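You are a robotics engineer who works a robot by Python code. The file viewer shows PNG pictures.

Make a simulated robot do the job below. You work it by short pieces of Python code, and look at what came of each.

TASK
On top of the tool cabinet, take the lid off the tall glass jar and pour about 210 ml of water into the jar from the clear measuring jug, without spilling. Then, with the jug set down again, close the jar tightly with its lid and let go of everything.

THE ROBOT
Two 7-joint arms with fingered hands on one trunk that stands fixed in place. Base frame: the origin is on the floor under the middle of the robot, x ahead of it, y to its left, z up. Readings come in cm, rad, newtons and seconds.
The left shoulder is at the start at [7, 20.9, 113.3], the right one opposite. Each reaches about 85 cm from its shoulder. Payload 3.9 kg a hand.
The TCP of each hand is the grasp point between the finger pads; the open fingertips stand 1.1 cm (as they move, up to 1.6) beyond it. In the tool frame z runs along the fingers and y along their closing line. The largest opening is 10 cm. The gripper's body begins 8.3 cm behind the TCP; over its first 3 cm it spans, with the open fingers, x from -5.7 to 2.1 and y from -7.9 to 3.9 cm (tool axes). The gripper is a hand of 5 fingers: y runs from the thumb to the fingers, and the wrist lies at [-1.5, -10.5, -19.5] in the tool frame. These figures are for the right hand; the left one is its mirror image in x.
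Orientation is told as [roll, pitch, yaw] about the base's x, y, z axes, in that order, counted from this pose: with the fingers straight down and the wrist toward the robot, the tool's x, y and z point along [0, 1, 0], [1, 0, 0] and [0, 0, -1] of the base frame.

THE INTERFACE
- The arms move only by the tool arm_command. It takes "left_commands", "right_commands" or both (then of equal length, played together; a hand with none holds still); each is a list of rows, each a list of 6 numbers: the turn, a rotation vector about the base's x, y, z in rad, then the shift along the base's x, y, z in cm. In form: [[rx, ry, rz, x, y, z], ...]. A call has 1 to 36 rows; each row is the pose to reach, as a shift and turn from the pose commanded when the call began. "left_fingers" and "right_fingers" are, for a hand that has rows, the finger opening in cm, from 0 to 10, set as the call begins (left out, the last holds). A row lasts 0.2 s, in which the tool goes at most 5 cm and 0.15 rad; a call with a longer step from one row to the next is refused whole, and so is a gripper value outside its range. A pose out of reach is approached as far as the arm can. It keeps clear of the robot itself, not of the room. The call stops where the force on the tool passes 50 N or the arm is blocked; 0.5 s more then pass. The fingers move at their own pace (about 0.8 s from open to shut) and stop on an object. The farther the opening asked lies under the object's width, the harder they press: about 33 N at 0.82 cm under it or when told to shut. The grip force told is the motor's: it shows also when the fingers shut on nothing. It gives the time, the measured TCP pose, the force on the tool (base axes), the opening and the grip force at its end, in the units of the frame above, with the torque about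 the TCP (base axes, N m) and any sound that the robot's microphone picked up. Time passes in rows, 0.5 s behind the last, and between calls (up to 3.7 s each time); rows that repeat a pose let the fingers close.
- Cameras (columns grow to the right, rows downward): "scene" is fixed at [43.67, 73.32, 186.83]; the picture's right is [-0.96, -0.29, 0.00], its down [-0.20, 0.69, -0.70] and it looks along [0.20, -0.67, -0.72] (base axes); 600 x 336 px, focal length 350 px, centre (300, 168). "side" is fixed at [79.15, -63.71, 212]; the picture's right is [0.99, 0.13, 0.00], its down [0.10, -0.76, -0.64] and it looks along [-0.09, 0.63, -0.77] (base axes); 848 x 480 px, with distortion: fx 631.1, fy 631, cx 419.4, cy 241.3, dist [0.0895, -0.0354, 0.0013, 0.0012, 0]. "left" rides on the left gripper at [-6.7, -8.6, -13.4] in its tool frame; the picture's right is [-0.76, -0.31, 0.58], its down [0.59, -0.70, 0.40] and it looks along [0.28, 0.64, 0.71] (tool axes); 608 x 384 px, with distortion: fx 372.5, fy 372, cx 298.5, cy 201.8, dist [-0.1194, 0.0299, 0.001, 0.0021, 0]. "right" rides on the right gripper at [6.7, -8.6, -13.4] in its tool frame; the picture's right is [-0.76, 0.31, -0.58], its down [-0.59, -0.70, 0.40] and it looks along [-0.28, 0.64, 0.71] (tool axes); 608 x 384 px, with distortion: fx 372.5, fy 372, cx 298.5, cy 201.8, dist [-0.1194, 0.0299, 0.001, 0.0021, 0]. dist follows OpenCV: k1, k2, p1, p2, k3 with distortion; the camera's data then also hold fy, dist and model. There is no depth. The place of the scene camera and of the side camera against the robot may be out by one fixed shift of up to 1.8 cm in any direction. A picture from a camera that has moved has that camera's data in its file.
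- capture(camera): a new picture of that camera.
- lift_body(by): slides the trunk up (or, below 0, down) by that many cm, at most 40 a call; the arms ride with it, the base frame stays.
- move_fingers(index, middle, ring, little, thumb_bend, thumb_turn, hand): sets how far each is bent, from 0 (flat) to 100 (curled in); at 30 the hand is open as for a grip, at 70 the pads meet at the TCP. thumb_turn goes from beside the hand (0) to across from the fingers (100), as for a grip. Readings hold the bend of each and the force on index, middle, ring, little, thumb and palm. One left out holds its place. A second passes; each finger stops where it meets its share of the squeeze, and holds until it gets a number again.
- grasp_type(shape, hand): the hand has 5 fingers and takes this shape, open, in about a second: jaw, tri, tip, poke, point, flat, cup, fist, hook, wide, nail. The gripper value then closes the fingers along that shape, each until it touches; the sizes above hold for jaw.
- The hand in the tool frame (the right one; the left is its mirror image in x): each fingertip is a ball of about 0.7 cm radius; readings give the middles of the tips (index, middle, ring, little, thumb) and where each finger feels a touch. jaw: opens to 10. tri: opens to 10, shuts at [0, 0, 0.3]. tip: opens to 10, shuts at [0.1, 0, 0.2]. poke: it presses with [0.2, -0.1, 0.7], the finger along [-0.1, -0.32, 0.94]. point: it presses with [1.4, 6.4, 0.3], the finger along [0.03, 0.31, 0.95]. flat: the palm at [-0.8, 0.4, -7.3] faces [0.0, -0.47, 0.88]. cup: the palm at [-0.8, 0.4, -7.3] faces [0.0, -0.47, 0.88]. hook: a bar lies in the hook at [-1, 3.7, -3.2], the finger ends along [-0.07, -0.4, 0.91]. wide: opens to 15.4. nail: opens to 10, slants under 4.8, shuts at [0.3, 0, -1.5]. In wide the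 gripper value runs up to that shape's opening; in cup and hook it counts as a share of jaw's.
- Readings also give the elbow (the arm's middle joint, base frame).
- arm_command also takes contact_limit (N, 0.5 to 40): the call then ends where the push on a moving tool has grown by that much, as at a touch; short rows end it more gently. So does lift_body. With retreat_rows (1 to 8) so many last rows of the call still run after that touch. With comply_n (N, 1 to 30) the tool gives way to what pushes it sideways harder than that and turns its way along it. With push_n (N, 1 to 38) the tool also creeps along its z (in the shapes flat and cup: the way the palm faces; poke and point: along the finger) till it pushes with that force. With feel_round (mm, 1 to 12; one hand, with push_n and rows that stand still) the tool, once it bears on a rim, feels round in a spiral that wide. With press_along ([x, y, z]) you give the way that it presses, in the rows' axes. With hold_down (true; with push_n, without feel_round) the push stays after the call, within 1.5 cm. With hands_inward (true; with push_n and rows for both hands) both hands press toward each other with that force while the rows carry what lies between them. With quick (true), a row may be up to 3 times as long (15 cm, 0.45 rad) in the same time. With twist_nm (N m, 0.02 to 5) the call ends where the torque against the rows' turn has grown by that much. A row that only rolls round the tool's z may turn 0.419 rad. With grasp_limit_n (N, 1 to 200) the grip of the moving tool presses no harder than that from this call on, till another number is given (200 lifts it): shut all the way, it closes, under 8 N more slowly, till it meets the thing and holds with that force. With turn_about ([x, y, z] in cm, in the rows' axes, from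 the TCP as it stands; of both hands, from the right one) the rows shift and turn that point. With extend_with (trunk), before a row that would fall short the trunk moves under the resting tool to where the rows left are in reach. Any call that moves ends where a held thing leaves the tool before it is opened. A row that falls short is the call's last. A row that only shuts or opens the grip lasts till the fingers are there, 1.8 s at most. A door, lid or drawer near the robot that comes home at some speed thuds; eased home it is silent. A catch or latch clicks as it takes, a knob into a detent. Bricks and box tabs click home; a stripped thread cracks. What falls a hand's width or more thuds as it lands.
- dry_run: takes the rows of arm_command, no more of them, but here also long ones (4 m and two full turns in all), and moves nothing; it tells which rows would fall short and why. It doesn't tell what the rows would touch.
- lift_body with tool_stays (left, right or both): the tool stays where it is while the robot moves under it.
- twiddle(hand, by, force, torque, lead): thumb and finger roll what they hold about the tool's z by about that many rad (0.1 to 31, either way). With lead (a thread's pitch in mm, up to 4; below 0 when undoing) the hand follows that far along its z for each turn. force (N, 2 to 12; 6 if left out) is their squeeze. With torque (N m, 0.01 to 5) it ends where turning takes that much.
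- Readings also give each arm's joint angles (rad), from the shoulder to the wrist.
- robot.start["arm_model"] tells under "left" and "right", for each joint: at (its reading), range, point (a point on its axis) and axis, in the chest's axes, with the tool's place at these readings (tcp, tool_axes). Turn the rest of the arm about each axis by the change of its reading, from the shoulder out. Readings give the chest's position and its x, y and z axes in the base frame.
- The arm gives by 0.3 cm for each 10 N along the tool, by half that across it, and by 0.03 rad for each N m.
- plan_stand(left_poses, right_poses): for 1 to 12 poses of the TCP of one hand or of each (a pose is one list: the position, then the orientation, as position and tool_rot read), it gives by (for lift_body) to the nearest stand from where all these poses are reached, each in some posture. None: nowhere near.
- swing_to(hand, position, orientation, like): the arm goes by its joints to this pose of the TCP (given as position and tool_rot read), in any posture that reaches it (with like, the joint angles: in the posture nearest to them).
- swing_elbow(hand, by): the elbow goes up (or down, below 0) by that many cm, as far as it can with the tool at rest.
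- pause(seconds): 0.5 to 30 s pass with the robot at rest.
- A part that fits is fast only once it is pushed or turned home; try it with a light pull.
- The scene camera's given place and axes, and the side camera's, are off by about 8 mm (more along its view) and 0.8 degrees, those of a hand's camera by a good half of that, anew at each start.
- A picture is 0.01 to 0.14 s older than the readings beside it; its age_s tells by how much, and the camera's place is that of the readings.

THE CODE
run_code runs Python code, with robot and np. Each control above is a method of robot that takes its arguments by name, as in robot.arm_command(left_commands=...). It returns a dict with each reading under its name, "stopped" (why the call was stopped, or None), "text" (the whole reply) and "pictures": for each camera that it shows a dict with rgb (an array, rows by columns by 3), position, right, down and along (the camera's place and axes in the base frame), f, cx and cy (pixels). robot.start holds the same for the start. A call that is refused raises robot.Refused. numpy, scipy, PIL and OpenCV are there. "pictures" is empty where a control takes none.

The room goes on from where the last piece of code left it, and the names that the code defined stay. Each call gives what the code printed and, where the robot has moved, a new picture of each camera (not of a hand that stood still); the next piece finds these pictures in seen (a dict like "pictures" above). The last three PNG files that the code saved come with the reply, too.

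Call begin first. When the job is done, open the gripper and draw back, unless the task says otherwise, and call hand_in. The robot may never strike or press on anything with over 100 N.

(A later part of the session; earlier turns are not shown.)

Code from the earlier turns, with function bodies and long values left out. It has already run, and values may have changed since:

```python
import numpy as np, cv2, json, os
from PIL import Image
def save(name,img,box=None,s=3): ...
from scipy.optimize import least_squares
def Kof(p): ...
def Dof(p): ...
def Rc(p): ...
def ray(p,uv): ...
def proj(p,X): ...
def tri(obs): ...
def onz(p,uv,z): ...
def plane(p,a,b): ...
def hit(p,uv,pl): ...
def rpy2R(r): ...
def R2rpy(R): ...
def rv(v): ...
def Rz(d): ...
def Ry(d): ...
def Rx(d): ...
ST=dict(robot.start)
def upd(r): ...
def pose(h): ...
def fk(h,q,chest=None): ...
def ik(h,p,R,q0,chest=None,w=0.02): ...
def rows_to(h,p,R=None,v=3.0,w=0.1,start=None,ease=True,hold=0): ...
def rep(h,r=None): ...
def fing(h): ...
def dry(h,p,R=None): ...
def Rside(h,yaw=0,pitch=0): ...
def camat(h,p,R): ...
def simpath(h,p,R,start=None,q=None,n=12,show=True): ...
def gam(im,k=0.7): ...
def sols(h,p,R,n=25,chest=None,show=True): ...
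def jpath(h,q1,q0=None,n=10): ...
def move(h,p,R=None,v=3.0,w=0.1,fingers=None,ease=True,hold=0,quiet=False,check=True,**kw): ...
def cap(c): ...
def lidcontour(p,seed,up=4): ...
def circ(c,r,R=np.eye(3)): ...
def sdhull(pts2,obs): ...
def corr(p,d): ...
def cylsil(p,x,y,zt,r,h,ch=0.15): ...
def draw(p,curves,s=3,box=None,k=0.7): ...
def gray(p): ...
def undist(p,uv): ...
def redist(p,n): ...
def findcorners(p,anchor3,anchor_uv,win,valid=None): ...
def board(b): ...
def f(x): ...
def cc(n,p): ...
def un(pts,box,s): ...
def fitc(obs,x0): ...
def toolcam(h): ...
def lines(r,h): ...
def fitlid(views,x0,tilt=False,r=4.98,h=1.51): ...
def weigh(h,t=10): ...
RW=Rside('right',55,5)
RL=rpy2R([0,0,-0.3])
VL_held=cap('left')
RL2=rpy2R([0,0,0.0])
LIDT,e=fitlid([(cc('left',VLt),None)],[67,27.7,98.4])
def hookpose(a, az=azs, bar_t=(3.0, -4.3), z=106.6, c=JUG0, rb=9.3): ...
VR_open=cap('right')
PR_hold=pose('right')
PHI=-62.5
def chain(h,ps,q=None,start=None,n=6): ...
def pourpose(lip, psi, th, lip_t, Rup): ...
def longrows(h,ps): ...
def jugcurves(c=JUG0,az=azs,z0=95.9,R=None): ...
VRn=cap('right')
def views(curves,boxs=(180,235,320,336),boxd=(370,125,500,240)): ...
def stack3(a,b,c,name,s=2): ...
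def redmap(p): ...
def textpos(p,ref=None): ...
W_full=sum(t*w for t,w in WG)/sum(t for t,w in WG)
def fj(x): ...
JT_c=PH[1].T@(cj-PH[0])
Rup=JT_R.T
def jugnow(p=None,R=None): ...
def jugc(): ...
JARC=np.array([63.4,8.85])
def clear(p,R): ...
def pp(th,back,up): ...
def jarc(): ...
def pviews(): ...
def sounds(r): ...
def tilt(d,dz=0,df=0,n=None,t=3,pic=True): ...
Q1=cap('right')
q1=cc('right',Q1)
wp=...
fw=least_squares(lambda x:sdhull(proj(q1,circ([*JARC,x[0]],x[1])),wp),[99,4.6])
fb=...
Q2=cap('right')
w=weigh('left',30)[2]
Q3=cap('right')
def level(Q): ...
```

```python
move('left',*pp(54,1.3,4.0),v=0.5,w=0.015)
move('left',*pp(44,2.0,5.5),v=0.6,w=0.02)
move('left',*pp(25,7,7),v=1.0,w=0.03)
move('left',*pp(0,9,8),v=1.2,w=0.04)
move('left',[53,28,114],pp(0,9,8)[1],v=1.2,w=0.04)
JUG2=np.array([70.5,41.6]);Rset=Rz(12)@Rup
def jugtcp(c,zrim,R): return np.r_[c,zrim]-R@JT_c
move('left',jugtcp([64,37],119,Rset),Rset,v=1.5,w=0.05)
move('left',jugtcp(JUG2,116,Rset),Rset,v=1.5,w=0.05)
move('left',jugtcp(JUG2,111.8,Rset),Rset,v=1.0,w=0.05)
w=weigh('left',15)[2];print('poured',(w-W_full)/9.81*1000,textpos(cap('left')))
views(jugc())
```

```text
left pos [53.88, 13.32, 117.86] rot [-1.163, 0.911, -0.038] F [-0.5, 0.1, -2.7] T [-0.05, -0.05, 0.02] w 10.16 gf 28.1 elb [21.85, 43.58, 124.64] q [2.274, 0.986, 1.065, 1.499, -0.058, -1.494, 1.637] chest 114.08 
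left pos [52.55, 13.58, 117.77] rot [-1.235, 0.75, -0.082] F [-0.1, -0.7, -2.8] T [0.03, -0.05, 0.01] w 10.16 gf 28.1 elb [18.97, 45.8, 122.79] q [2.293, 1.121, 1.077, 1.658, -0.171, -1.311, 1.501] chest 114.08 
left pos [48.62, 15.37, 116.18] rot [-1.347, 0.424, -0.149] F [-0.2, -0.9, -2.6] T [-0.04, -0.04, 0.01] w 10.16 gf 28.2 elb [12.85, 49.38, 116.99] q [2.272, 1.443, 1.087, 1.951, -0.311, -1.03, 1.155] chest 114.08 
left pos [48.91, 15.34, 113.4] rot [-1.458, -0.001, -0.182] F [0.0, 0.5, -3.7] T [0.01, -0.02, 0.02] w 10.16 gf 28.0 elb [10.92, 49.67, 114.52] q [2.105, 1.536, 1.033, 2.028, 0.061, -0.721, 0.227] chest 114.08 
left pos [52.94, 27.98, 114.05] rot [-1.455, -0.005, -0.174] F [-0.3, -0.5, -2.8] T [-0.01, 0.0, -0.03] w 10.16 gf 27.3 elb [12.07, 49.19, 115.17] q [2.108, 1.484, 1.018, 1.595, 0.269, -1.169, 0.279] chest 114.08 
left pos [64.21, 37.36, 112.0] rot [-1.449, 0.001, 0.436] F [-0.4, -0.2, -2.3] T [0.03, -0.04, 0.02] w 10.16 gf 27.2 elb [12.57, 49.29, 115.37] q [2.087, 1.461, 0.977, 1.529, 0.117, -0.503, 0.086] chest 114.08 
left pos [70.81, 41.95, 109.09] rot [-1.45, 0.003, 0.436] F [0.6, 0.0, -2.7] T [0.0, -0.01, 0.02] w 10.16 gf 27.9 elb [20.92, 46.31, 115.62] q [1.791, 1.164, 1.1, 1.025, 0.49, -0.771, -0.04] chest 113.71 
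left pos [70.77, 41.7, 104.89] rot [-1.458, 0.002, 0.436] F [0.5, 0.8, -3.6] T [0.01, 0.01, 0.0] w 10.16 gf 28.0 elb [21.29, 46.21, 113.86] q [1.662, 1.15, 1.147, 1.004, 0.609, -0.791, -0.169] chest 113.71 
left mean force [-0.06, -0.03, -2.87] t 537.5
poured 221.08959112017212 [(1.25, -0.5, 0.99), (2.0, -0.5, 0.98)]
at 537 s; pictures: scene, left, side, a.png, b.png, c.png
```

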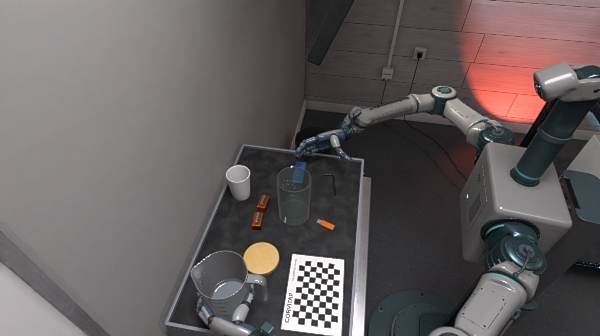

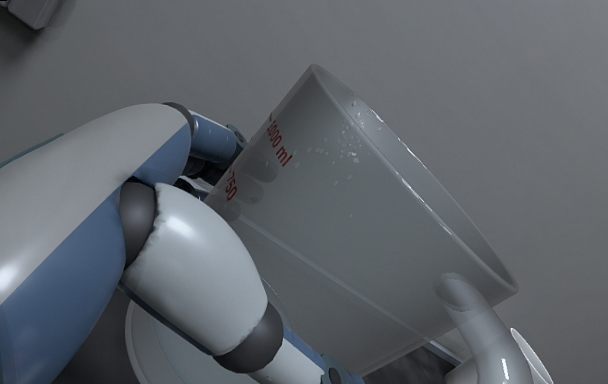

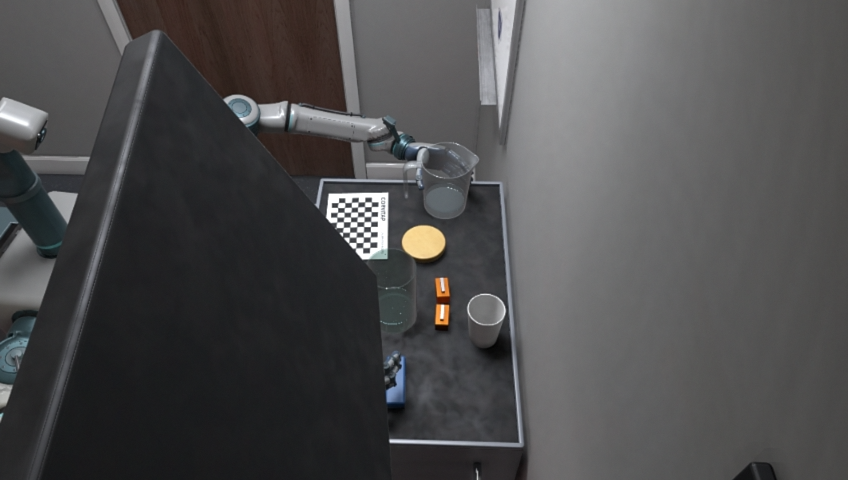

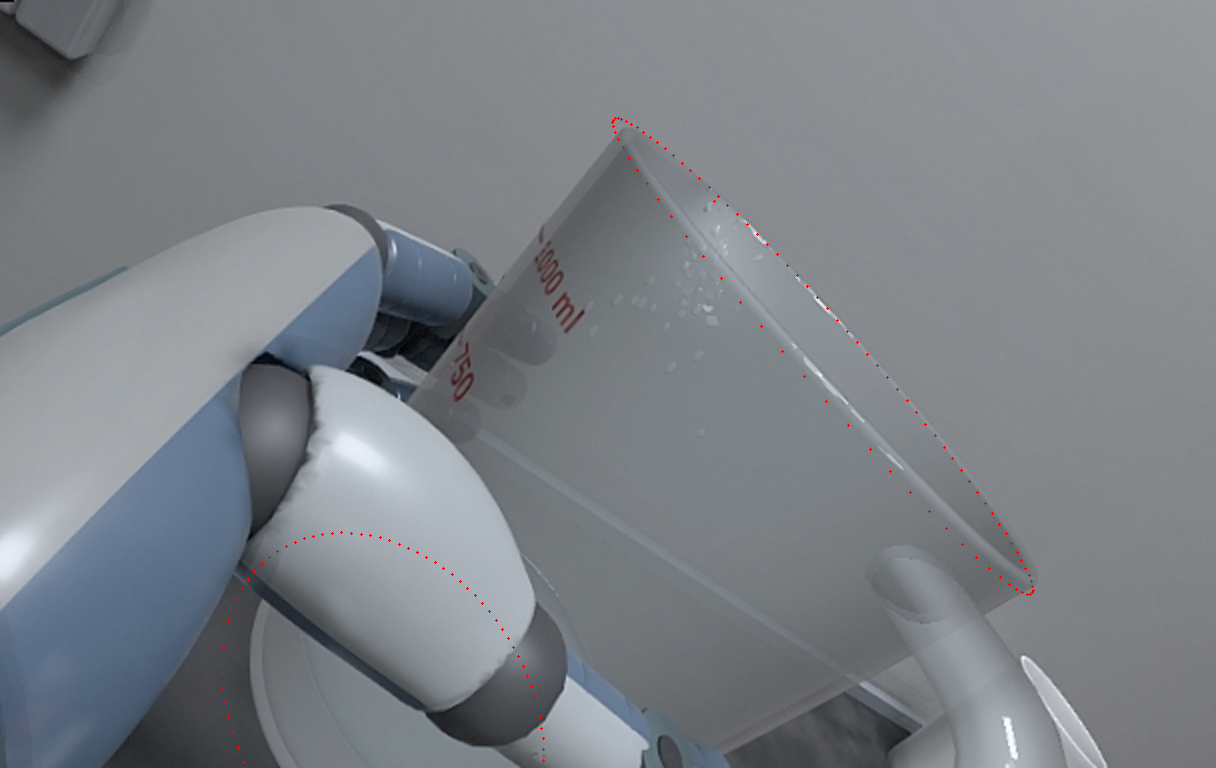

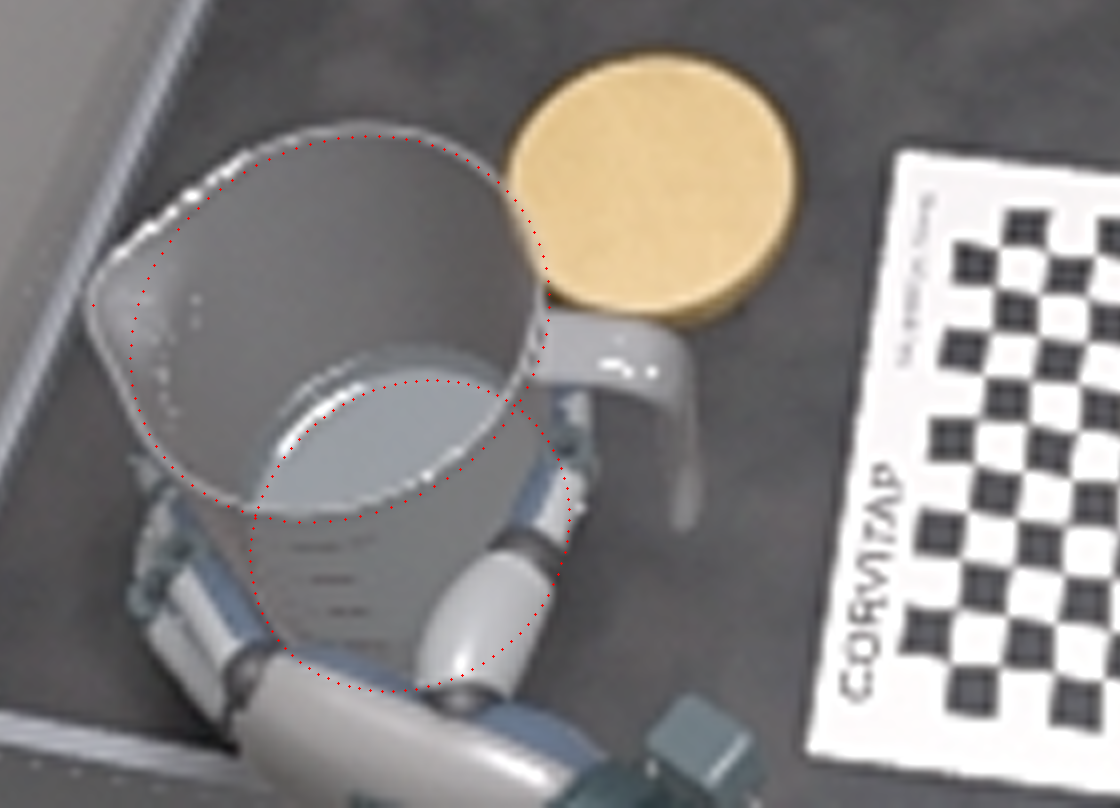

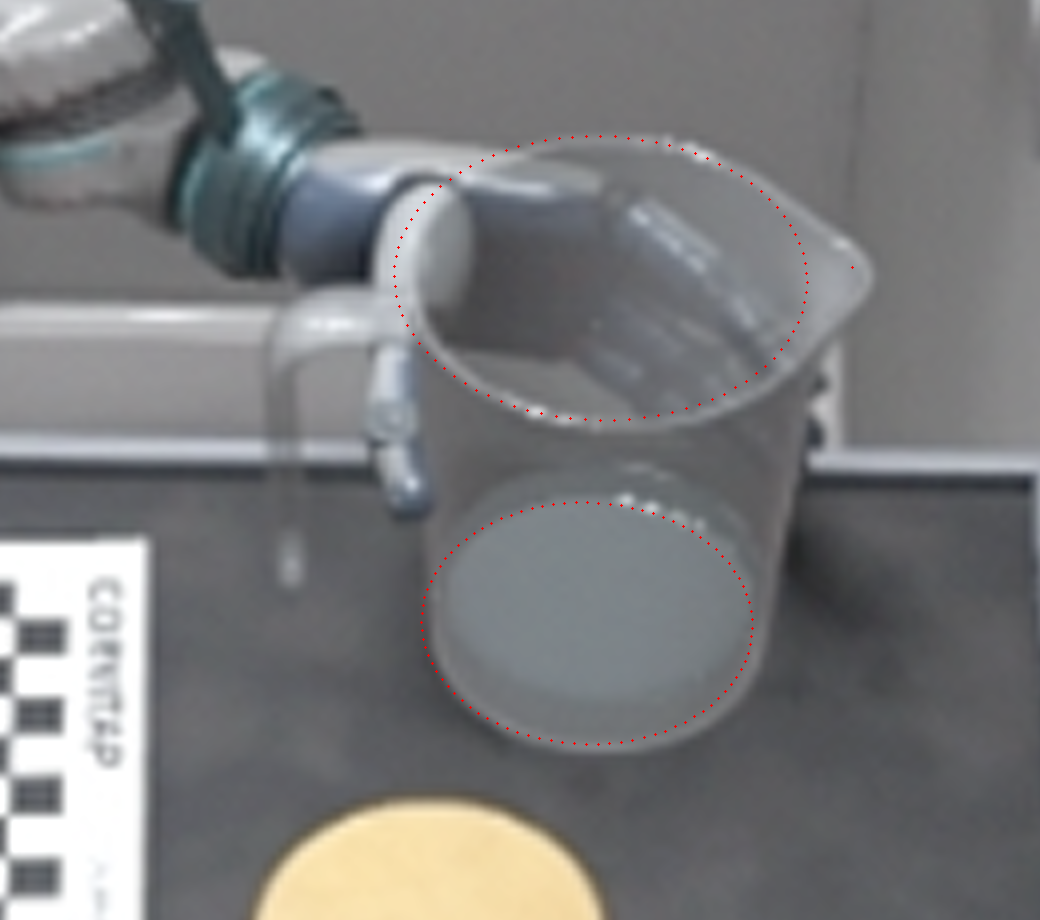

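```python
r=upd(robot.arm_command(left_commands=[[0,0,0,0,0,-0.12*i] for i in range(1,16)],contact_limit=3));rep('left',r)
w=weigh('left',1.5)
if w[2]<-1.2:
    r=upd(robot.arm_command(left_commands=[[0,0,0,0,0,-0.08]]*2));w=weigh('left',1.5)
if w[2]>-1.5:
    r=upd(robot.arm_command(left_commands=[[0]*6]*6,left_fingers=12.3));fing('left')
    p_,R_l=pose('left');zz=R_l[:,2]*[1,1,0];zz/=np.linalg.norm(zz);yy=R_l[:,1]
    r=move('left',p_-2.5*zz+0.1*yy+[0,0,0.2],R_l,v=0.6,contact_limit=2.2)
    if not r['stopped']: r=move('left',p_-7*zz+0.2*yy+[0,0,0.8],R_l,v=0.9,contact_limit=2.2)
    fing('left')
views(jugcurves(JUG2,12))
```

```text
left pos [70.65, 41.69, 103.53] rot [-1.456, 0.0, 0.436] F [-0.2, 0.0, -2.3] T [0.08, -0.06, -0.01] w 10.16 gf 27.8 elb [21.64, 45.86, 113.4] q [1.621, 1.141, 1.161, 0.99, 0.646, -0.801, -0.206] chest 113.7 STOP stopped in row 14 (left hand): the force on the tool changed by as much as was asked; the commanded pose now lies on the row's line, as far along as the tool got
left mean force [0.03, -0.57, -1.8] t 542.3
left mean force [-0.29, -0.05, -0.88] t 544.3
left bend [23.0, 24.0, 23.0, 15.0, 0.0, 100.0] forces [0.1, 0.1, 0.1, 0.0, 0.0, 0.0] tips [[-0.61, 6.72, -0.78], [1.04, 6.95, -0.42], [2.81, 6.9, -0.77], [4.39, 6.42, -2.87], [0.01, -7.06, -0.29]]
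left pos [69.78, 43.95, 103.79] rot [-1.457, 0.0, 0.436] F [-0.4, -0.3, 0.4] T [0.01, -0.02, 0.01] w 12.4 gf 0.0 elb [21.16, 46.24, 113.2] q [1.618, 1.152, 1.152, 0.932, 0.653, -0.881, -0.161] chest 113.93 
left pos [67.65, 48.09, 104.07] rot [-1.457, 0.0, 0.436] F [0.1, 1.1, -0.8] T [-0.01, -0.02, -0.01] w 12.4 gf 0.0 elb [20.68, 46.39, 112.87] q [1.613, 1.176, 1.143, 0.834, 0.667, -1.019, -0.079] chest 113.93 
left bend [23.0, 24.0, 23.0, 15.0, 0.0, 100.0] forces [0.0, 0.1, 0.0, 0.1, 0.1, 0.0] tips [[-0.61, 6.72, -0.78], [1.04, 6.95, -0.42], [2.81, 6.9, -0.77], [4.39, 6.42, -2.87], [0.01, -7.06, -0.29]]
at 551 s; pictures: scene, left, side, a.png, b.png, c.png
```

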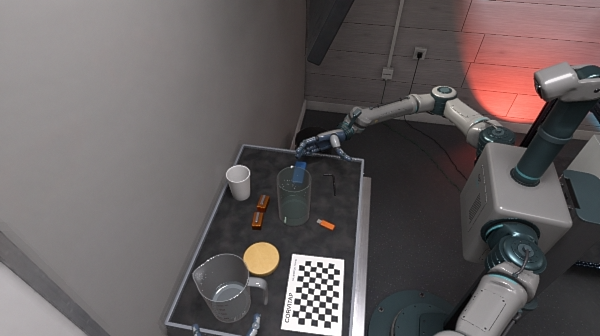

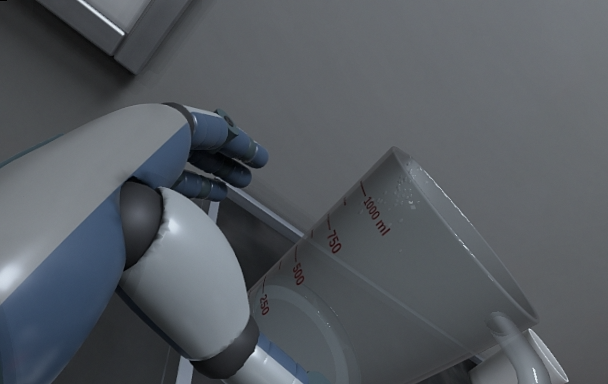

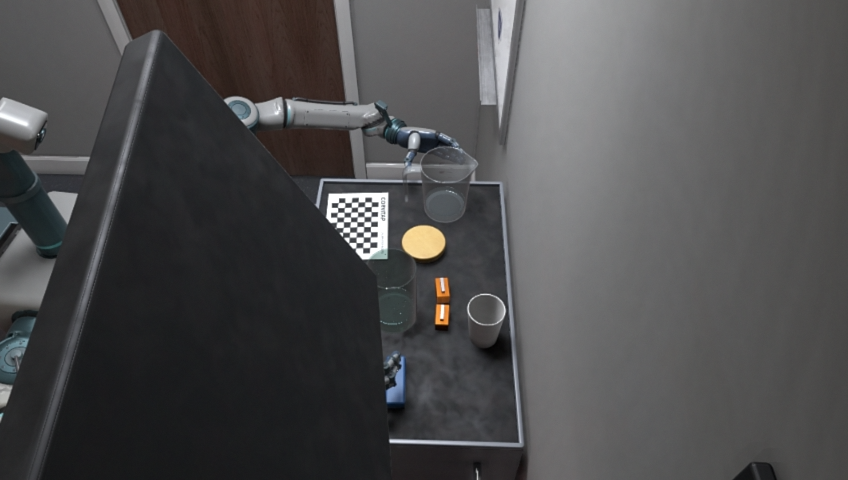

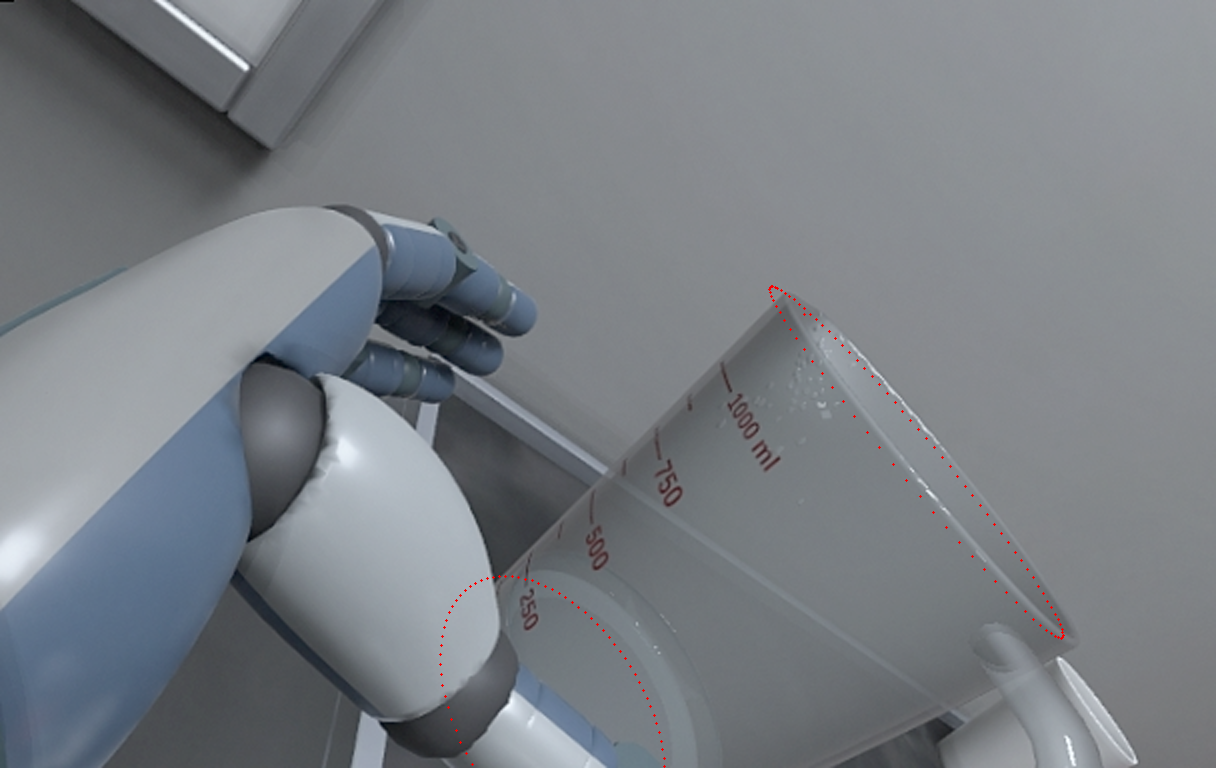

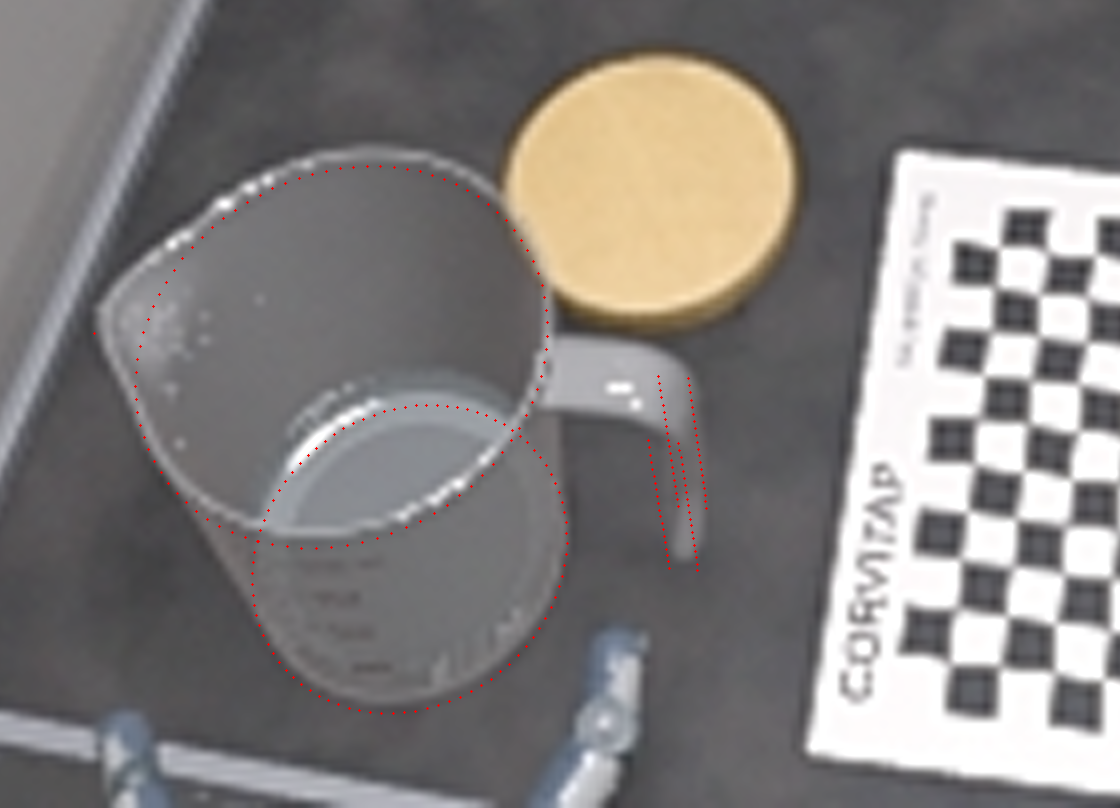

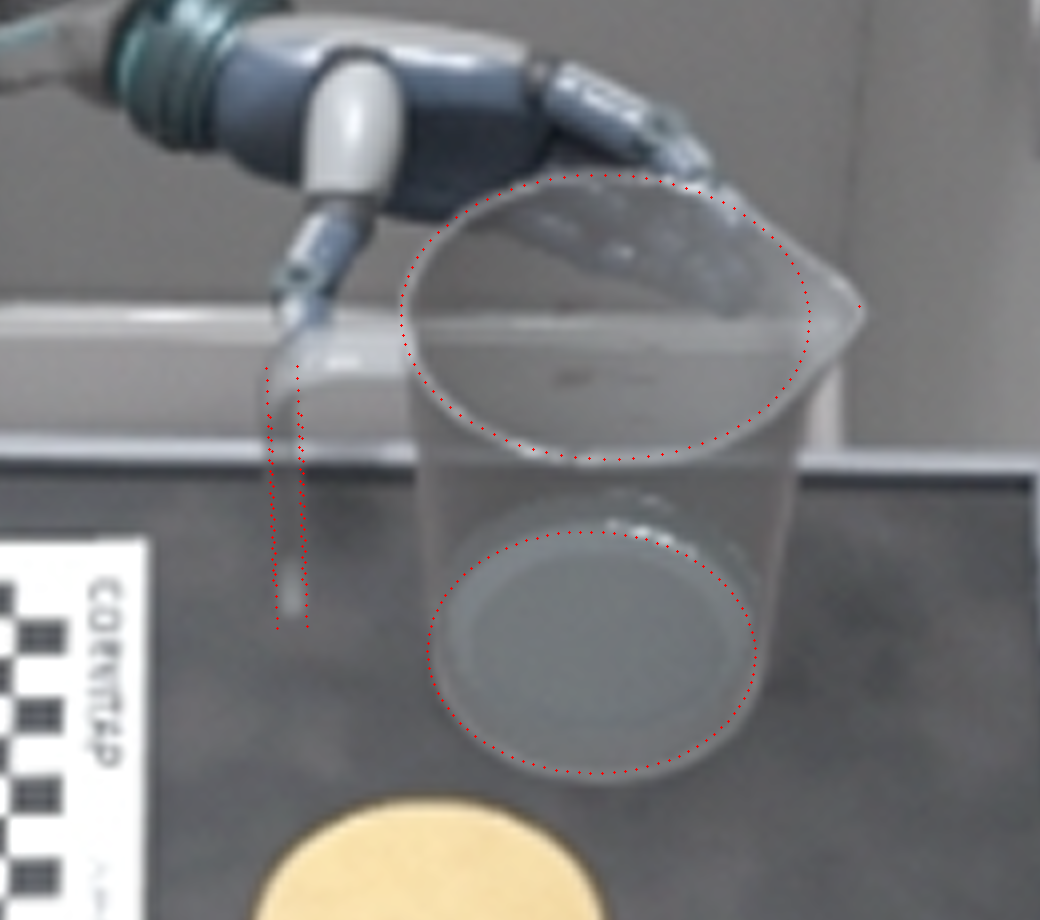

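```python
p_,R_l=pose('left')
move('left',p_+[-0.5,1.0,8],R_l,v=1.5,contact_limit=3)
move('left',p_+[-1,1.0,17],R_l,v=2)
move('left',[58,46,122],Rside('left',PHI,20),v=2.5)
move('left',[58,30,121],RL2,v=3)
VLx=cap('left')
move('left',[67.4,27.3,117],RL2,v=2.5)
VLy=cap('left')
for v in (VLx,VLy): print(fitlid([(cc('left',v),None)],LIDT))
Image.fromarray(draw(cc('left',VLx),[circ(LIDT,4.98)]+jarc(),2)).save('a.png')
save('b.png',gam(VLy['rgb']),None,2)
print(level(cap('right')))
```

```text
left pos [67.14, 49.1, 112.24] rot [-1.457, 0.0, 0.436] F [0.0, -0.3, -0.5] T [-0.01, 0.02, 0.01] w 12.4 gf 0.0 elb [19.45, 46.52, 115.98] q [1.854, 1.213, 1.075, 0.86, 0.468, -1.016, 0.14] chest 113.93 
left pos [66.77, 49.1, 120.99] rot [-1.456, 0.0, 0.436] F [0.2, -0.4, 0.1] T [0.01, -0.03, 0.0] w 12.4 gf 0.0 elb [19.29, 46.81, 119.08] q [2.091, 1.196, 1.012, 0.846, 0.288, -1.044, 0.377] chest 113.93 
left pos [57.95, 45.96, 121.95] rot [-1.225, -0.005, 0.483] F [0.6, 0.0, 0.1] T [-0.01, -0.04, -0.01] w 12.4 gf 0.0 elb [9.52, 49.53, 114.56] q [2.623, 1.588, 0.915, 1.431, -0.616, -1.014, 0.902] chest 113.93 
left pos [58.1, 30.15, 120.88] rot [0.003, 0.007, 0.0] F [0.3, 0.4, 0.2] T [-0.03, 0.01, -0.01] w 12.4 gf 0.1 elb [18.02, 43.15, 128.78] q [2.606, 0.955, 0.948, 1.506, -0.866, -1.546, 0.899] chest 113.92 
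left pos [67.48, 27.17, 117.15] rot [0.001, 0.003, -0.001] F [-0.9, -0.8, 0.5] T [0.01, -0.02, -0.05] w 12.4 gf 0.0 elb [25.19, 37.26, 128.92] q [2.337, 0.698, 0.984, 1.171, -0.883, -1.356, 0.763] chest 113.9 
(array([67.324, 27.818, 97.881]), np.float64(0.3961198699512458))
(array([67.454, 27.771, 98.038]), np.float64(0.37520289611177304))
99.49999999999976
at 564 s; pictures: scene, left, side, a.png, b.png
```

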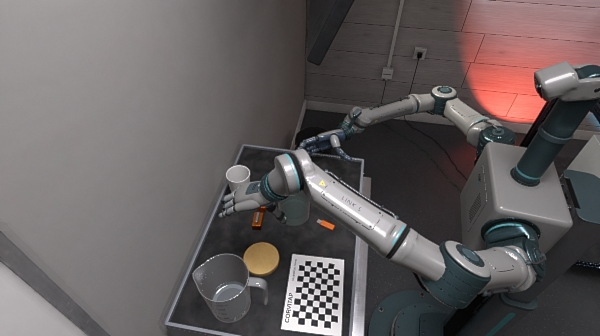

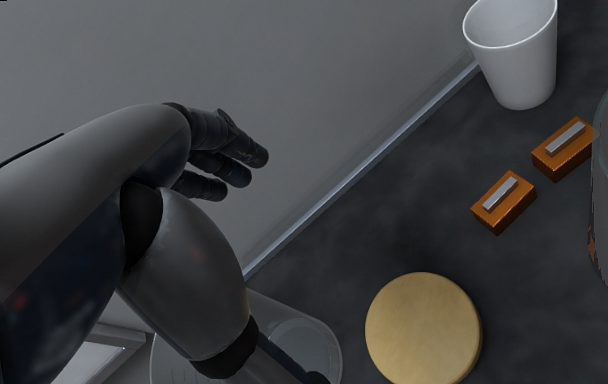

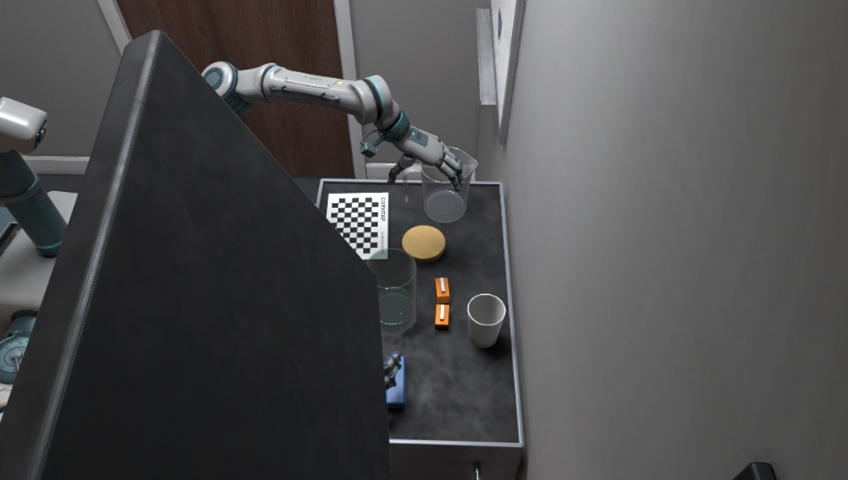

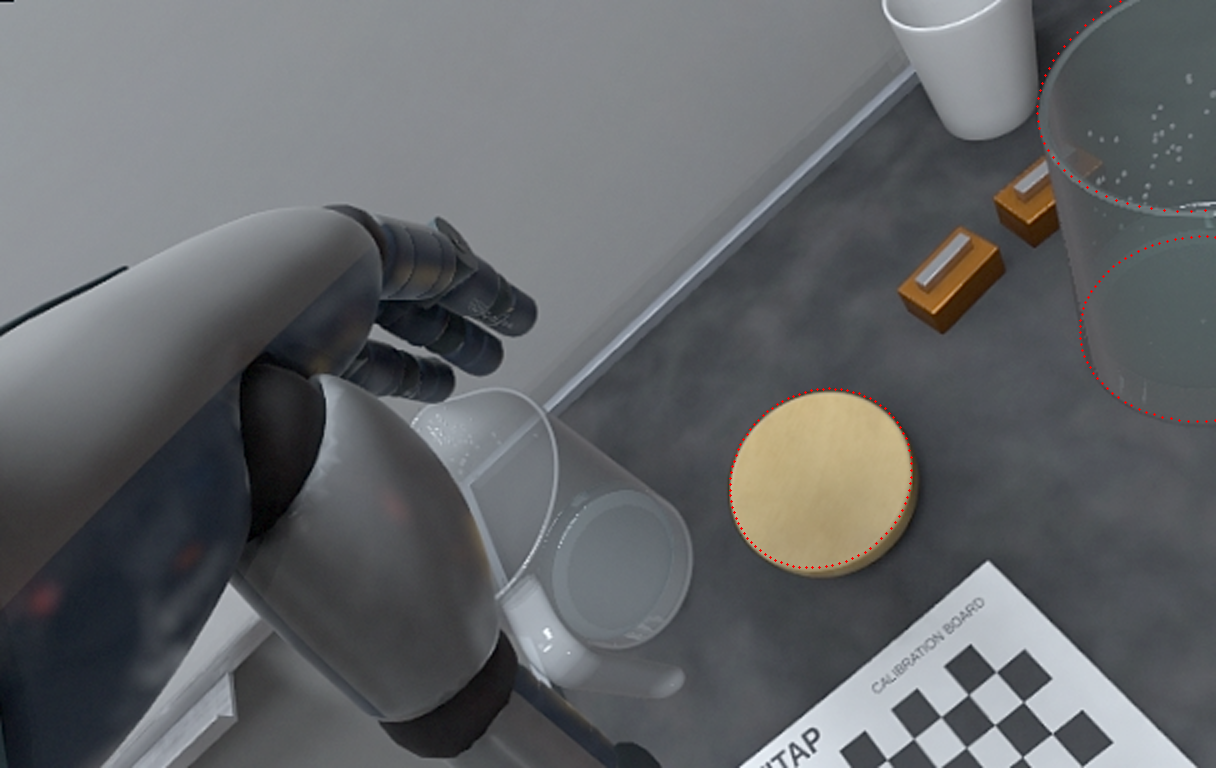

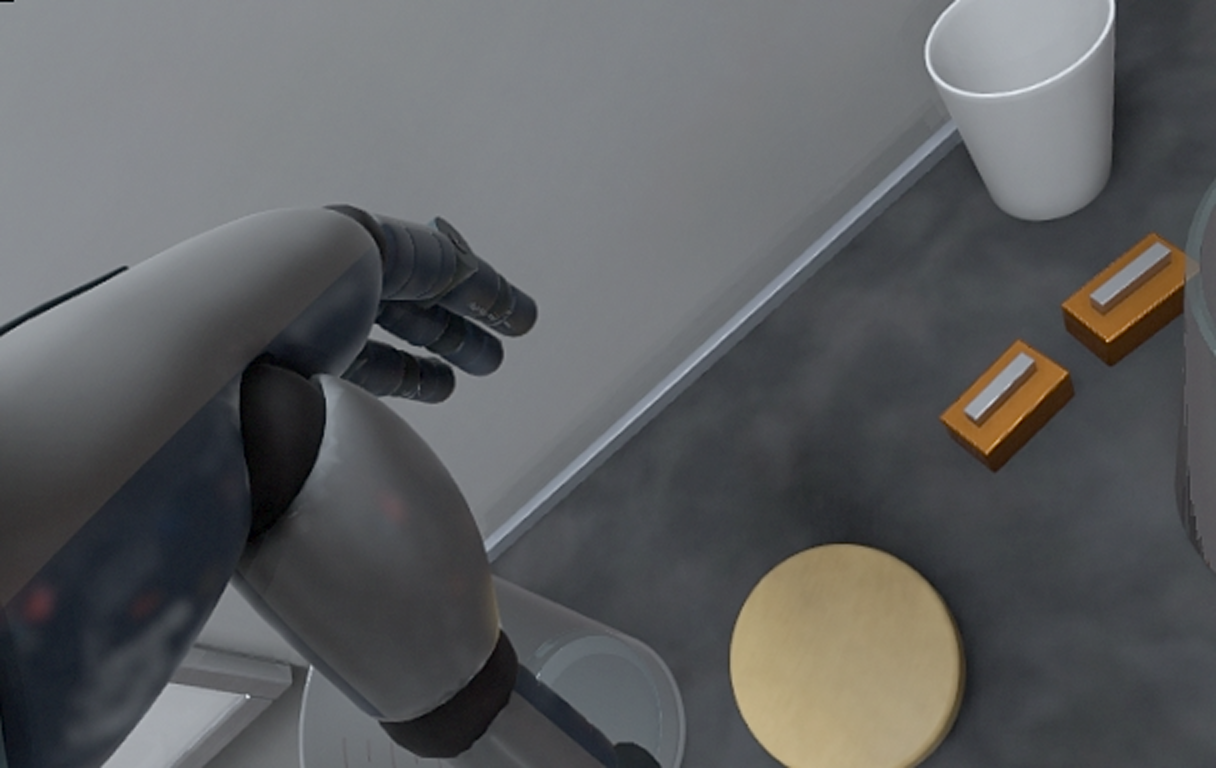

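```python
pt=np.array([67.55,27.5,97.98])
r=move('left',pt+[0,0,4],RL2,v=1.5,contact_limit=3)
if not r['stopped']: r=move('left',pt,RL2,v=0.7,contact_limit=3)
if not r['stopped']:
    r=upd(robot.arm_command(left_commands=[[0]*6]*8,left_fingers=0,grasp_limit_n=6))
    r=upd(robot.arm_command(left_commands=[[0]*6]*6,left_fingers=0,grasp_limit_n=28));lines(r,'left')
    move('left',pose('left')[0]+[0,0,1.5],RL2,v=0.6,hold=4);fing('left');print(ST.get('left_mean force'))
VLh=cap('left');stack3(VL_held,VLh,VLh,'a.png')
move('right',PR_hold[0]-9*RW[:,2]+[0,0,0.5],RW,v=2)
VRc=cap('right');Image.fromarray(draw(cc('right',VRc),jarc(),2)).save('b.png')
```

```text
left pos [67.22, 27.45, 101.97] rot [0.001, 0.001, -0.001] F [0.1, -0.2, 0.2] T [-0.03, 0.02, -0.01] w 12.4 gf 0.1 elb [25.4, 40.39, 124.88] q [2.203, 0.827, 0.864, 1.44, -1.203, -1.005, 0.848] chest 113.93 
left pos [67.64, 27.53, 97.93] rot [0.001, 0.001, -0.001] F [0.1, -0.5, 0.3] T [0.03, -0.04, 0.01] w 12.4 gf 0.1 elb [25.81, 40.36, 123.98] q [2.149, 0.815, 0.824, 1.443, -1.271, -0.904, 0.859] chest 113.93 
time_s: 577.4
left_position: [67.6, 27.44, 97.95]
left_tool_rot: [0.001, 0.001, -0.001]
left_ft_force: [-0.4, -0.1, 2.3]
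left_mean force: [-0.09, 0.1, 2.07]
left_ft_torque: [-0.02, 0.03, 0.02]
left_grip_width: 9.47
left_finger_force: 27.8
left_bend: [32.0, 35.0, 38.0, 33.0, 31.0, 98.0]
left_finger forces: [15.0, 9.3, 0.3, 0.0, 24.7, 0.0]
left_fingertips: [[-0.68, 5.3, 0.07], [1.14, 5.08, 0.44], [2.77, 4.7, -0.05], [4.35, 5.14, -2.04], [-0.01, -5.6, 0.31]]
left_touch: [[-0.68, 4.68, -0.49], [1.09, 4.68, 0.37], -, -, [-0.08, -5.12, 0.26]]
left pos [67.8, 27.53, 99.4] rot [-0.006, -0.001, 0.009] F [0.5, -0.3, -1.5] T [-0.01, 0.0, 0.03] w 9.46 gf 28.3 elb [25.9, 40.52, 124.19] q [2.161, 0.822, 0.852, 1.435, -1.246, -0.946, 0.859] chest 113.85 
left bend [32.0, 35.0, 38.0, 36.0, 31.0, 98.0] forces [15.0, 9.4, 0.2, 0.0, 24.8, 0.0] tips [[-0.68, 5.3, 0.07], [1.14, 5.08, 0.44], [2.77, 4.7, -0.05], [4.28, 4.93, -1.77], [-0.01, -5.6, 0.31]]
[-0.13, -0.27, -0.73]
right pos [58.66, 1.28, 107.24] rot [1.483, -0.002, -0.613] F [0.3, -0.6, -0.3] T [0.01, -0.02, 0.01] w 15.27 gf 0.0 elb [29.13, -39.03, 118.32] q [1.82, 0.773, 1.121, 2.168, -0.452, 1.234, -0.061] chest 113.85
at 582 s; pictures: scene, right, left, side, a.png, b.png
```

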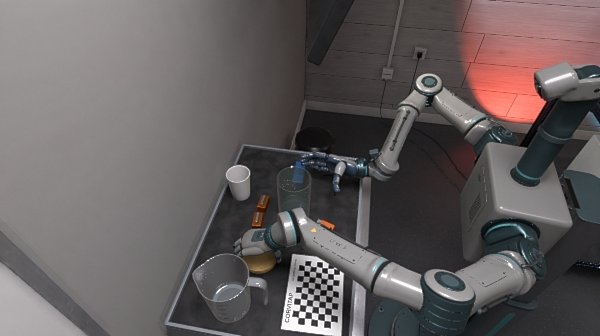

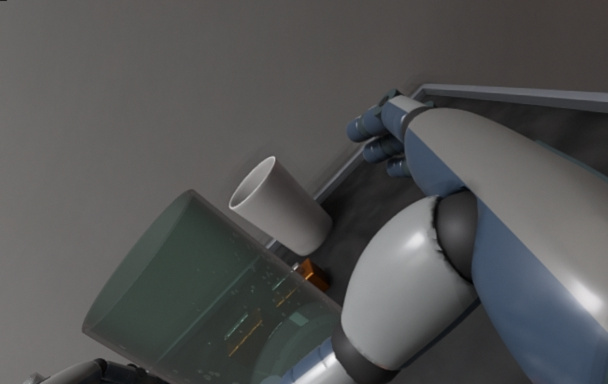

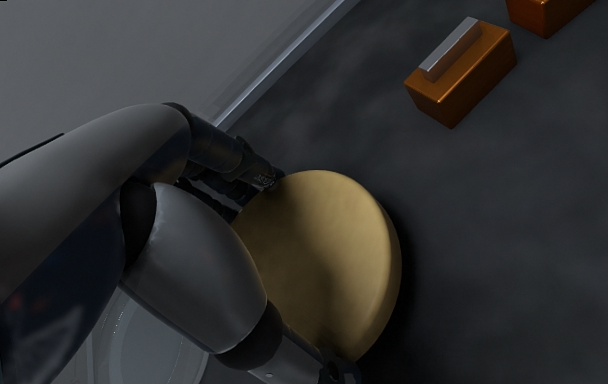

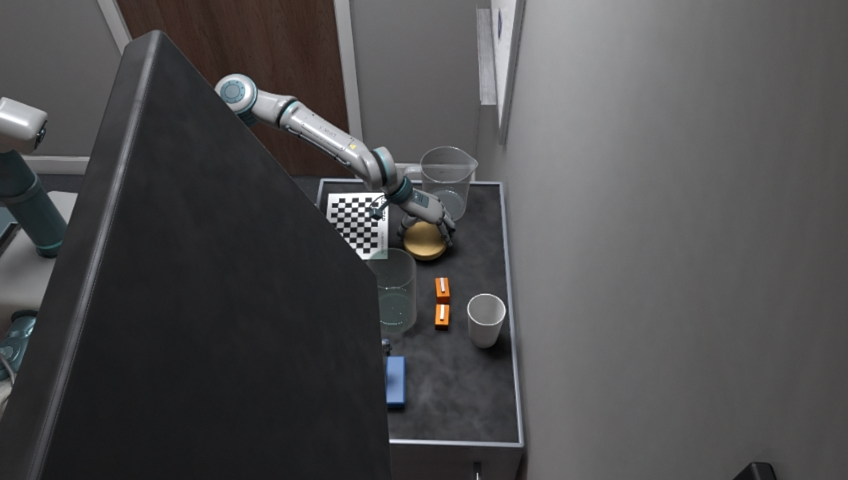

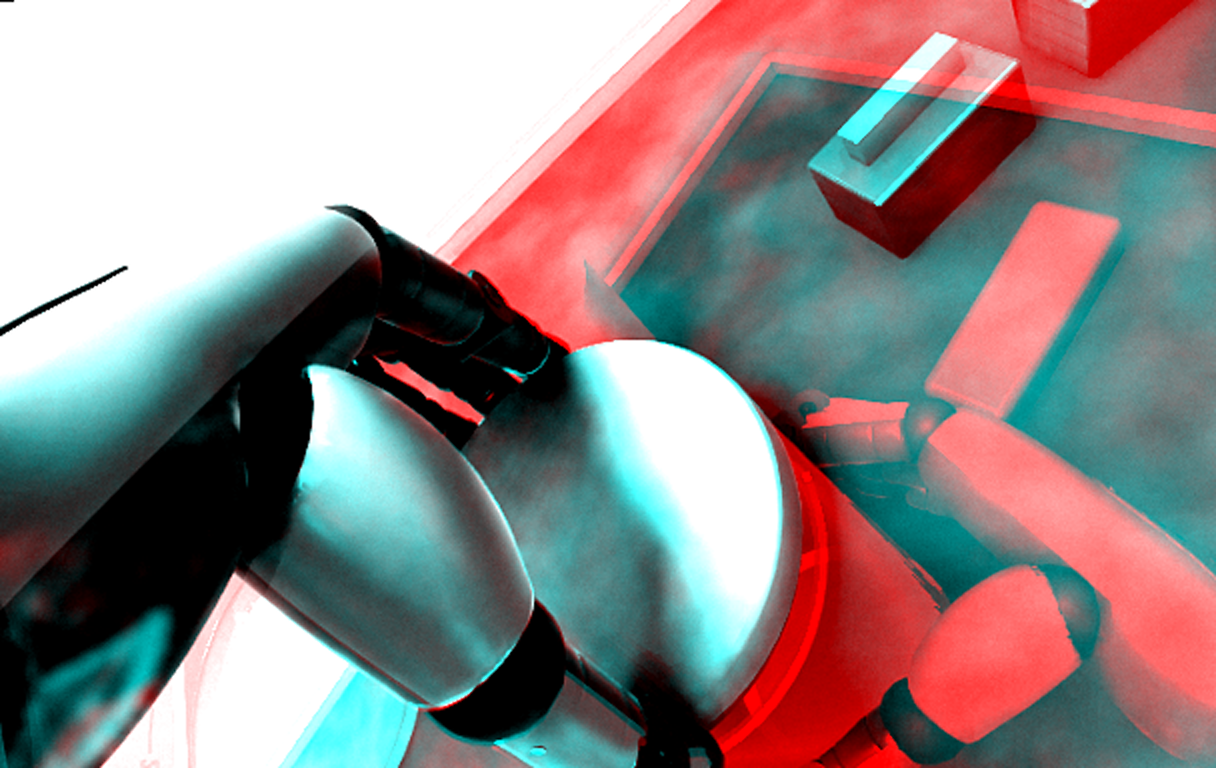

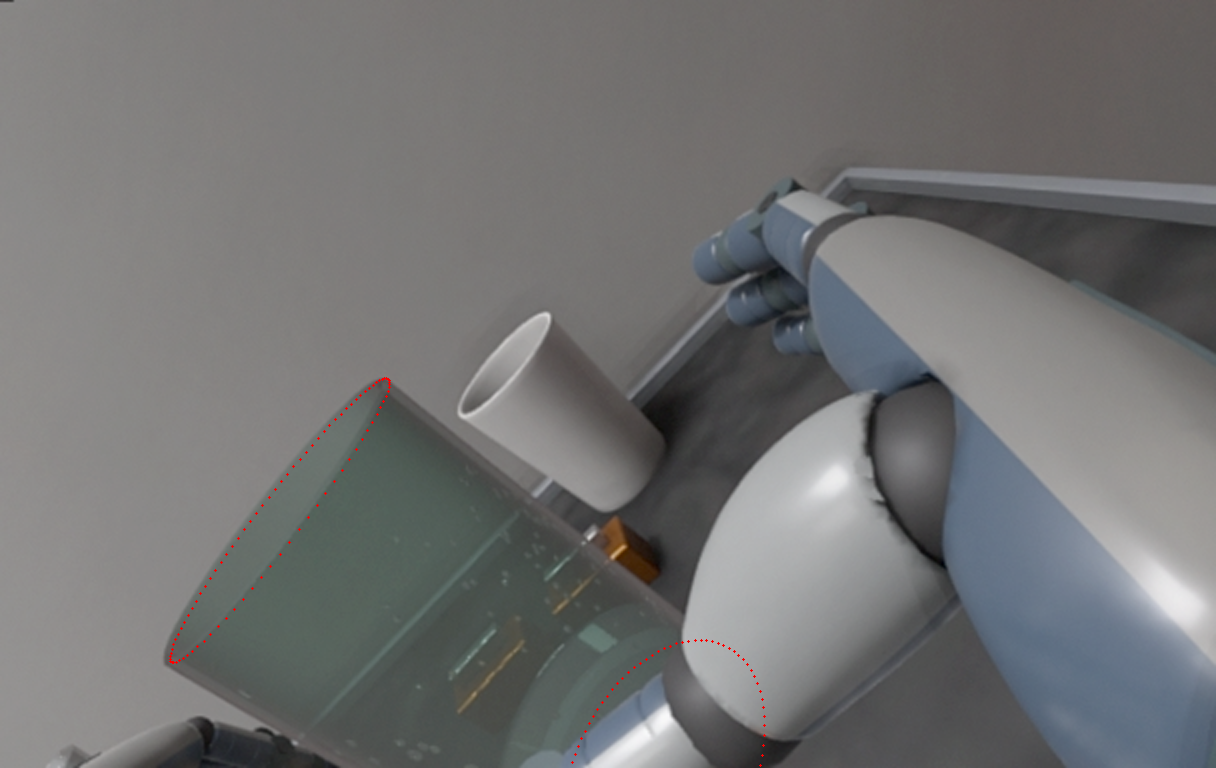

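```python
move('left',[67.5,27.5,119],RL2,v=2)
r=move('right',np.array([63.6,8.82,105.9]),RW,v=1.0,contact_limit=3)
if not r['stopped']:
    r=upd(robot.arm_command(right_commands=[[0]*6]*4,right_fingers=11.5))
    r=upd(robot.arm_command(right_commands=[[0]*6]*7,right_fingers=0,grasp_limit_n=6))
    r=upd(robot.arm_command(right_commands=[[0]*6]*6,right_fingers=0,grasp_limit_n=30));lines(r,'right')
    VRd=cap('right')
    move('left',[63.5,8.5,119],RL,v=2)
    move('left',[63.5,8.52,115.8],RL,v=1)
    VRe=cap('right');VLe=cap('left')
    save('a.png',gam(VRe['rgb'],0.6),(0,0,400,384),3);save('b.png',gam(VLe['rgb'],0.55),(220,130,500,384),4)
    print(fitlid([(cc('right',VRe),None)],[63.4,8.85,116.2],True),fitlid([(cc('left',VLe),None)],[63.4,8.85,116.2]))
```

```text
left pos [67.42, 27.53, 119.18] rot [-0.002, -0.002, 0.003] F [-0.2, -0.8, -0.6] T [-0.02, -0.01, -0.02] w 9.39 gf 27.8 elb [25.43, 36.8, 129.52] q [2.354, 0.674, 0.986, 1.114, -0.838, -1.393, 0.74] chest 113.77 
right pos [63.6, 9.01, 105.73] rot [1.48, 0.0, -0.611] F [0.9, 0.9, -0.1] T [0.03, -0.01, -0.01] w 15.27 gf 0.0 elb [33.81, -31.48, 117.39] q [1.749, 0.463, 1.168, 1.854, -0.396, 1.227, -0.026] chest 113.77 
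time_s: 595.9
right_position: [63.58, 9.0, 105.75]
right_tool_rot: [1.481, -0.005, -0.61]
right_ft_force: [-0.5, -0.8, -0.6]
right_mean force: [-0.68, -0.18, 0.02]
right_ft_torque: [-0.05, -0.08, 0.01]
right_grip_width: 10.17
right_finger_force: 30.3
right_bend: [33.0, 33.0, 31.0, 30.0, 30.0, 98.0]
right_finger forces: [13.7, 9.8, 4.8, 0.0, 29.0, 0.0]
right_fingertips: [[0.58, 5.55, -0.04], [-1.03, 5.47, 0.39], [-2.85, 5.58, 0.21], [-4.3, 5.52, -2.14], [0.01, -5.32, 0.38]]
right_touch: [[0.72, 4.76, -1.44], [-1.06, 4.79, 0.37], [-2.85, 4.69, -1.21], -, [-0.01, -4.84, 0.22]]
left pos [63.29, 8.54, 118.95] rot [0.007, -0.002, -0.299] F [1.5, -0.4, 0.1] T [-0.01, -0.01, 0.01] w 9.38 gf 27.7 elb [26.52, 32.19, 131.93] q [2.36, 0.492, 1.1, 1.304, -0.803, -1.326, 0.806] chest 113.82 
left pos [63.62, 8.38, 115.69] rot [-0.007, 0.003, -0.297] F [-0.5, 0.3, 0.0] T [-0.01, 0.0, -0.01] w 9.38 gf 27.6 elb [26.83, 32.79, 130.97] q [2.335, 0.513, 1.065, 1.365, -0.852, -1.241, 0.812] chest 113.82 
(array([ 64.355,   8.664, 116.203,   0.034,   0.01 ]), np.float64(0.9997221941244732)) (array([ 63.735,   8.604, 115.818]), np.float64(1.26928753982628))
at 601 s; pictures: scene, right, left, side, a.png, b.png
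```

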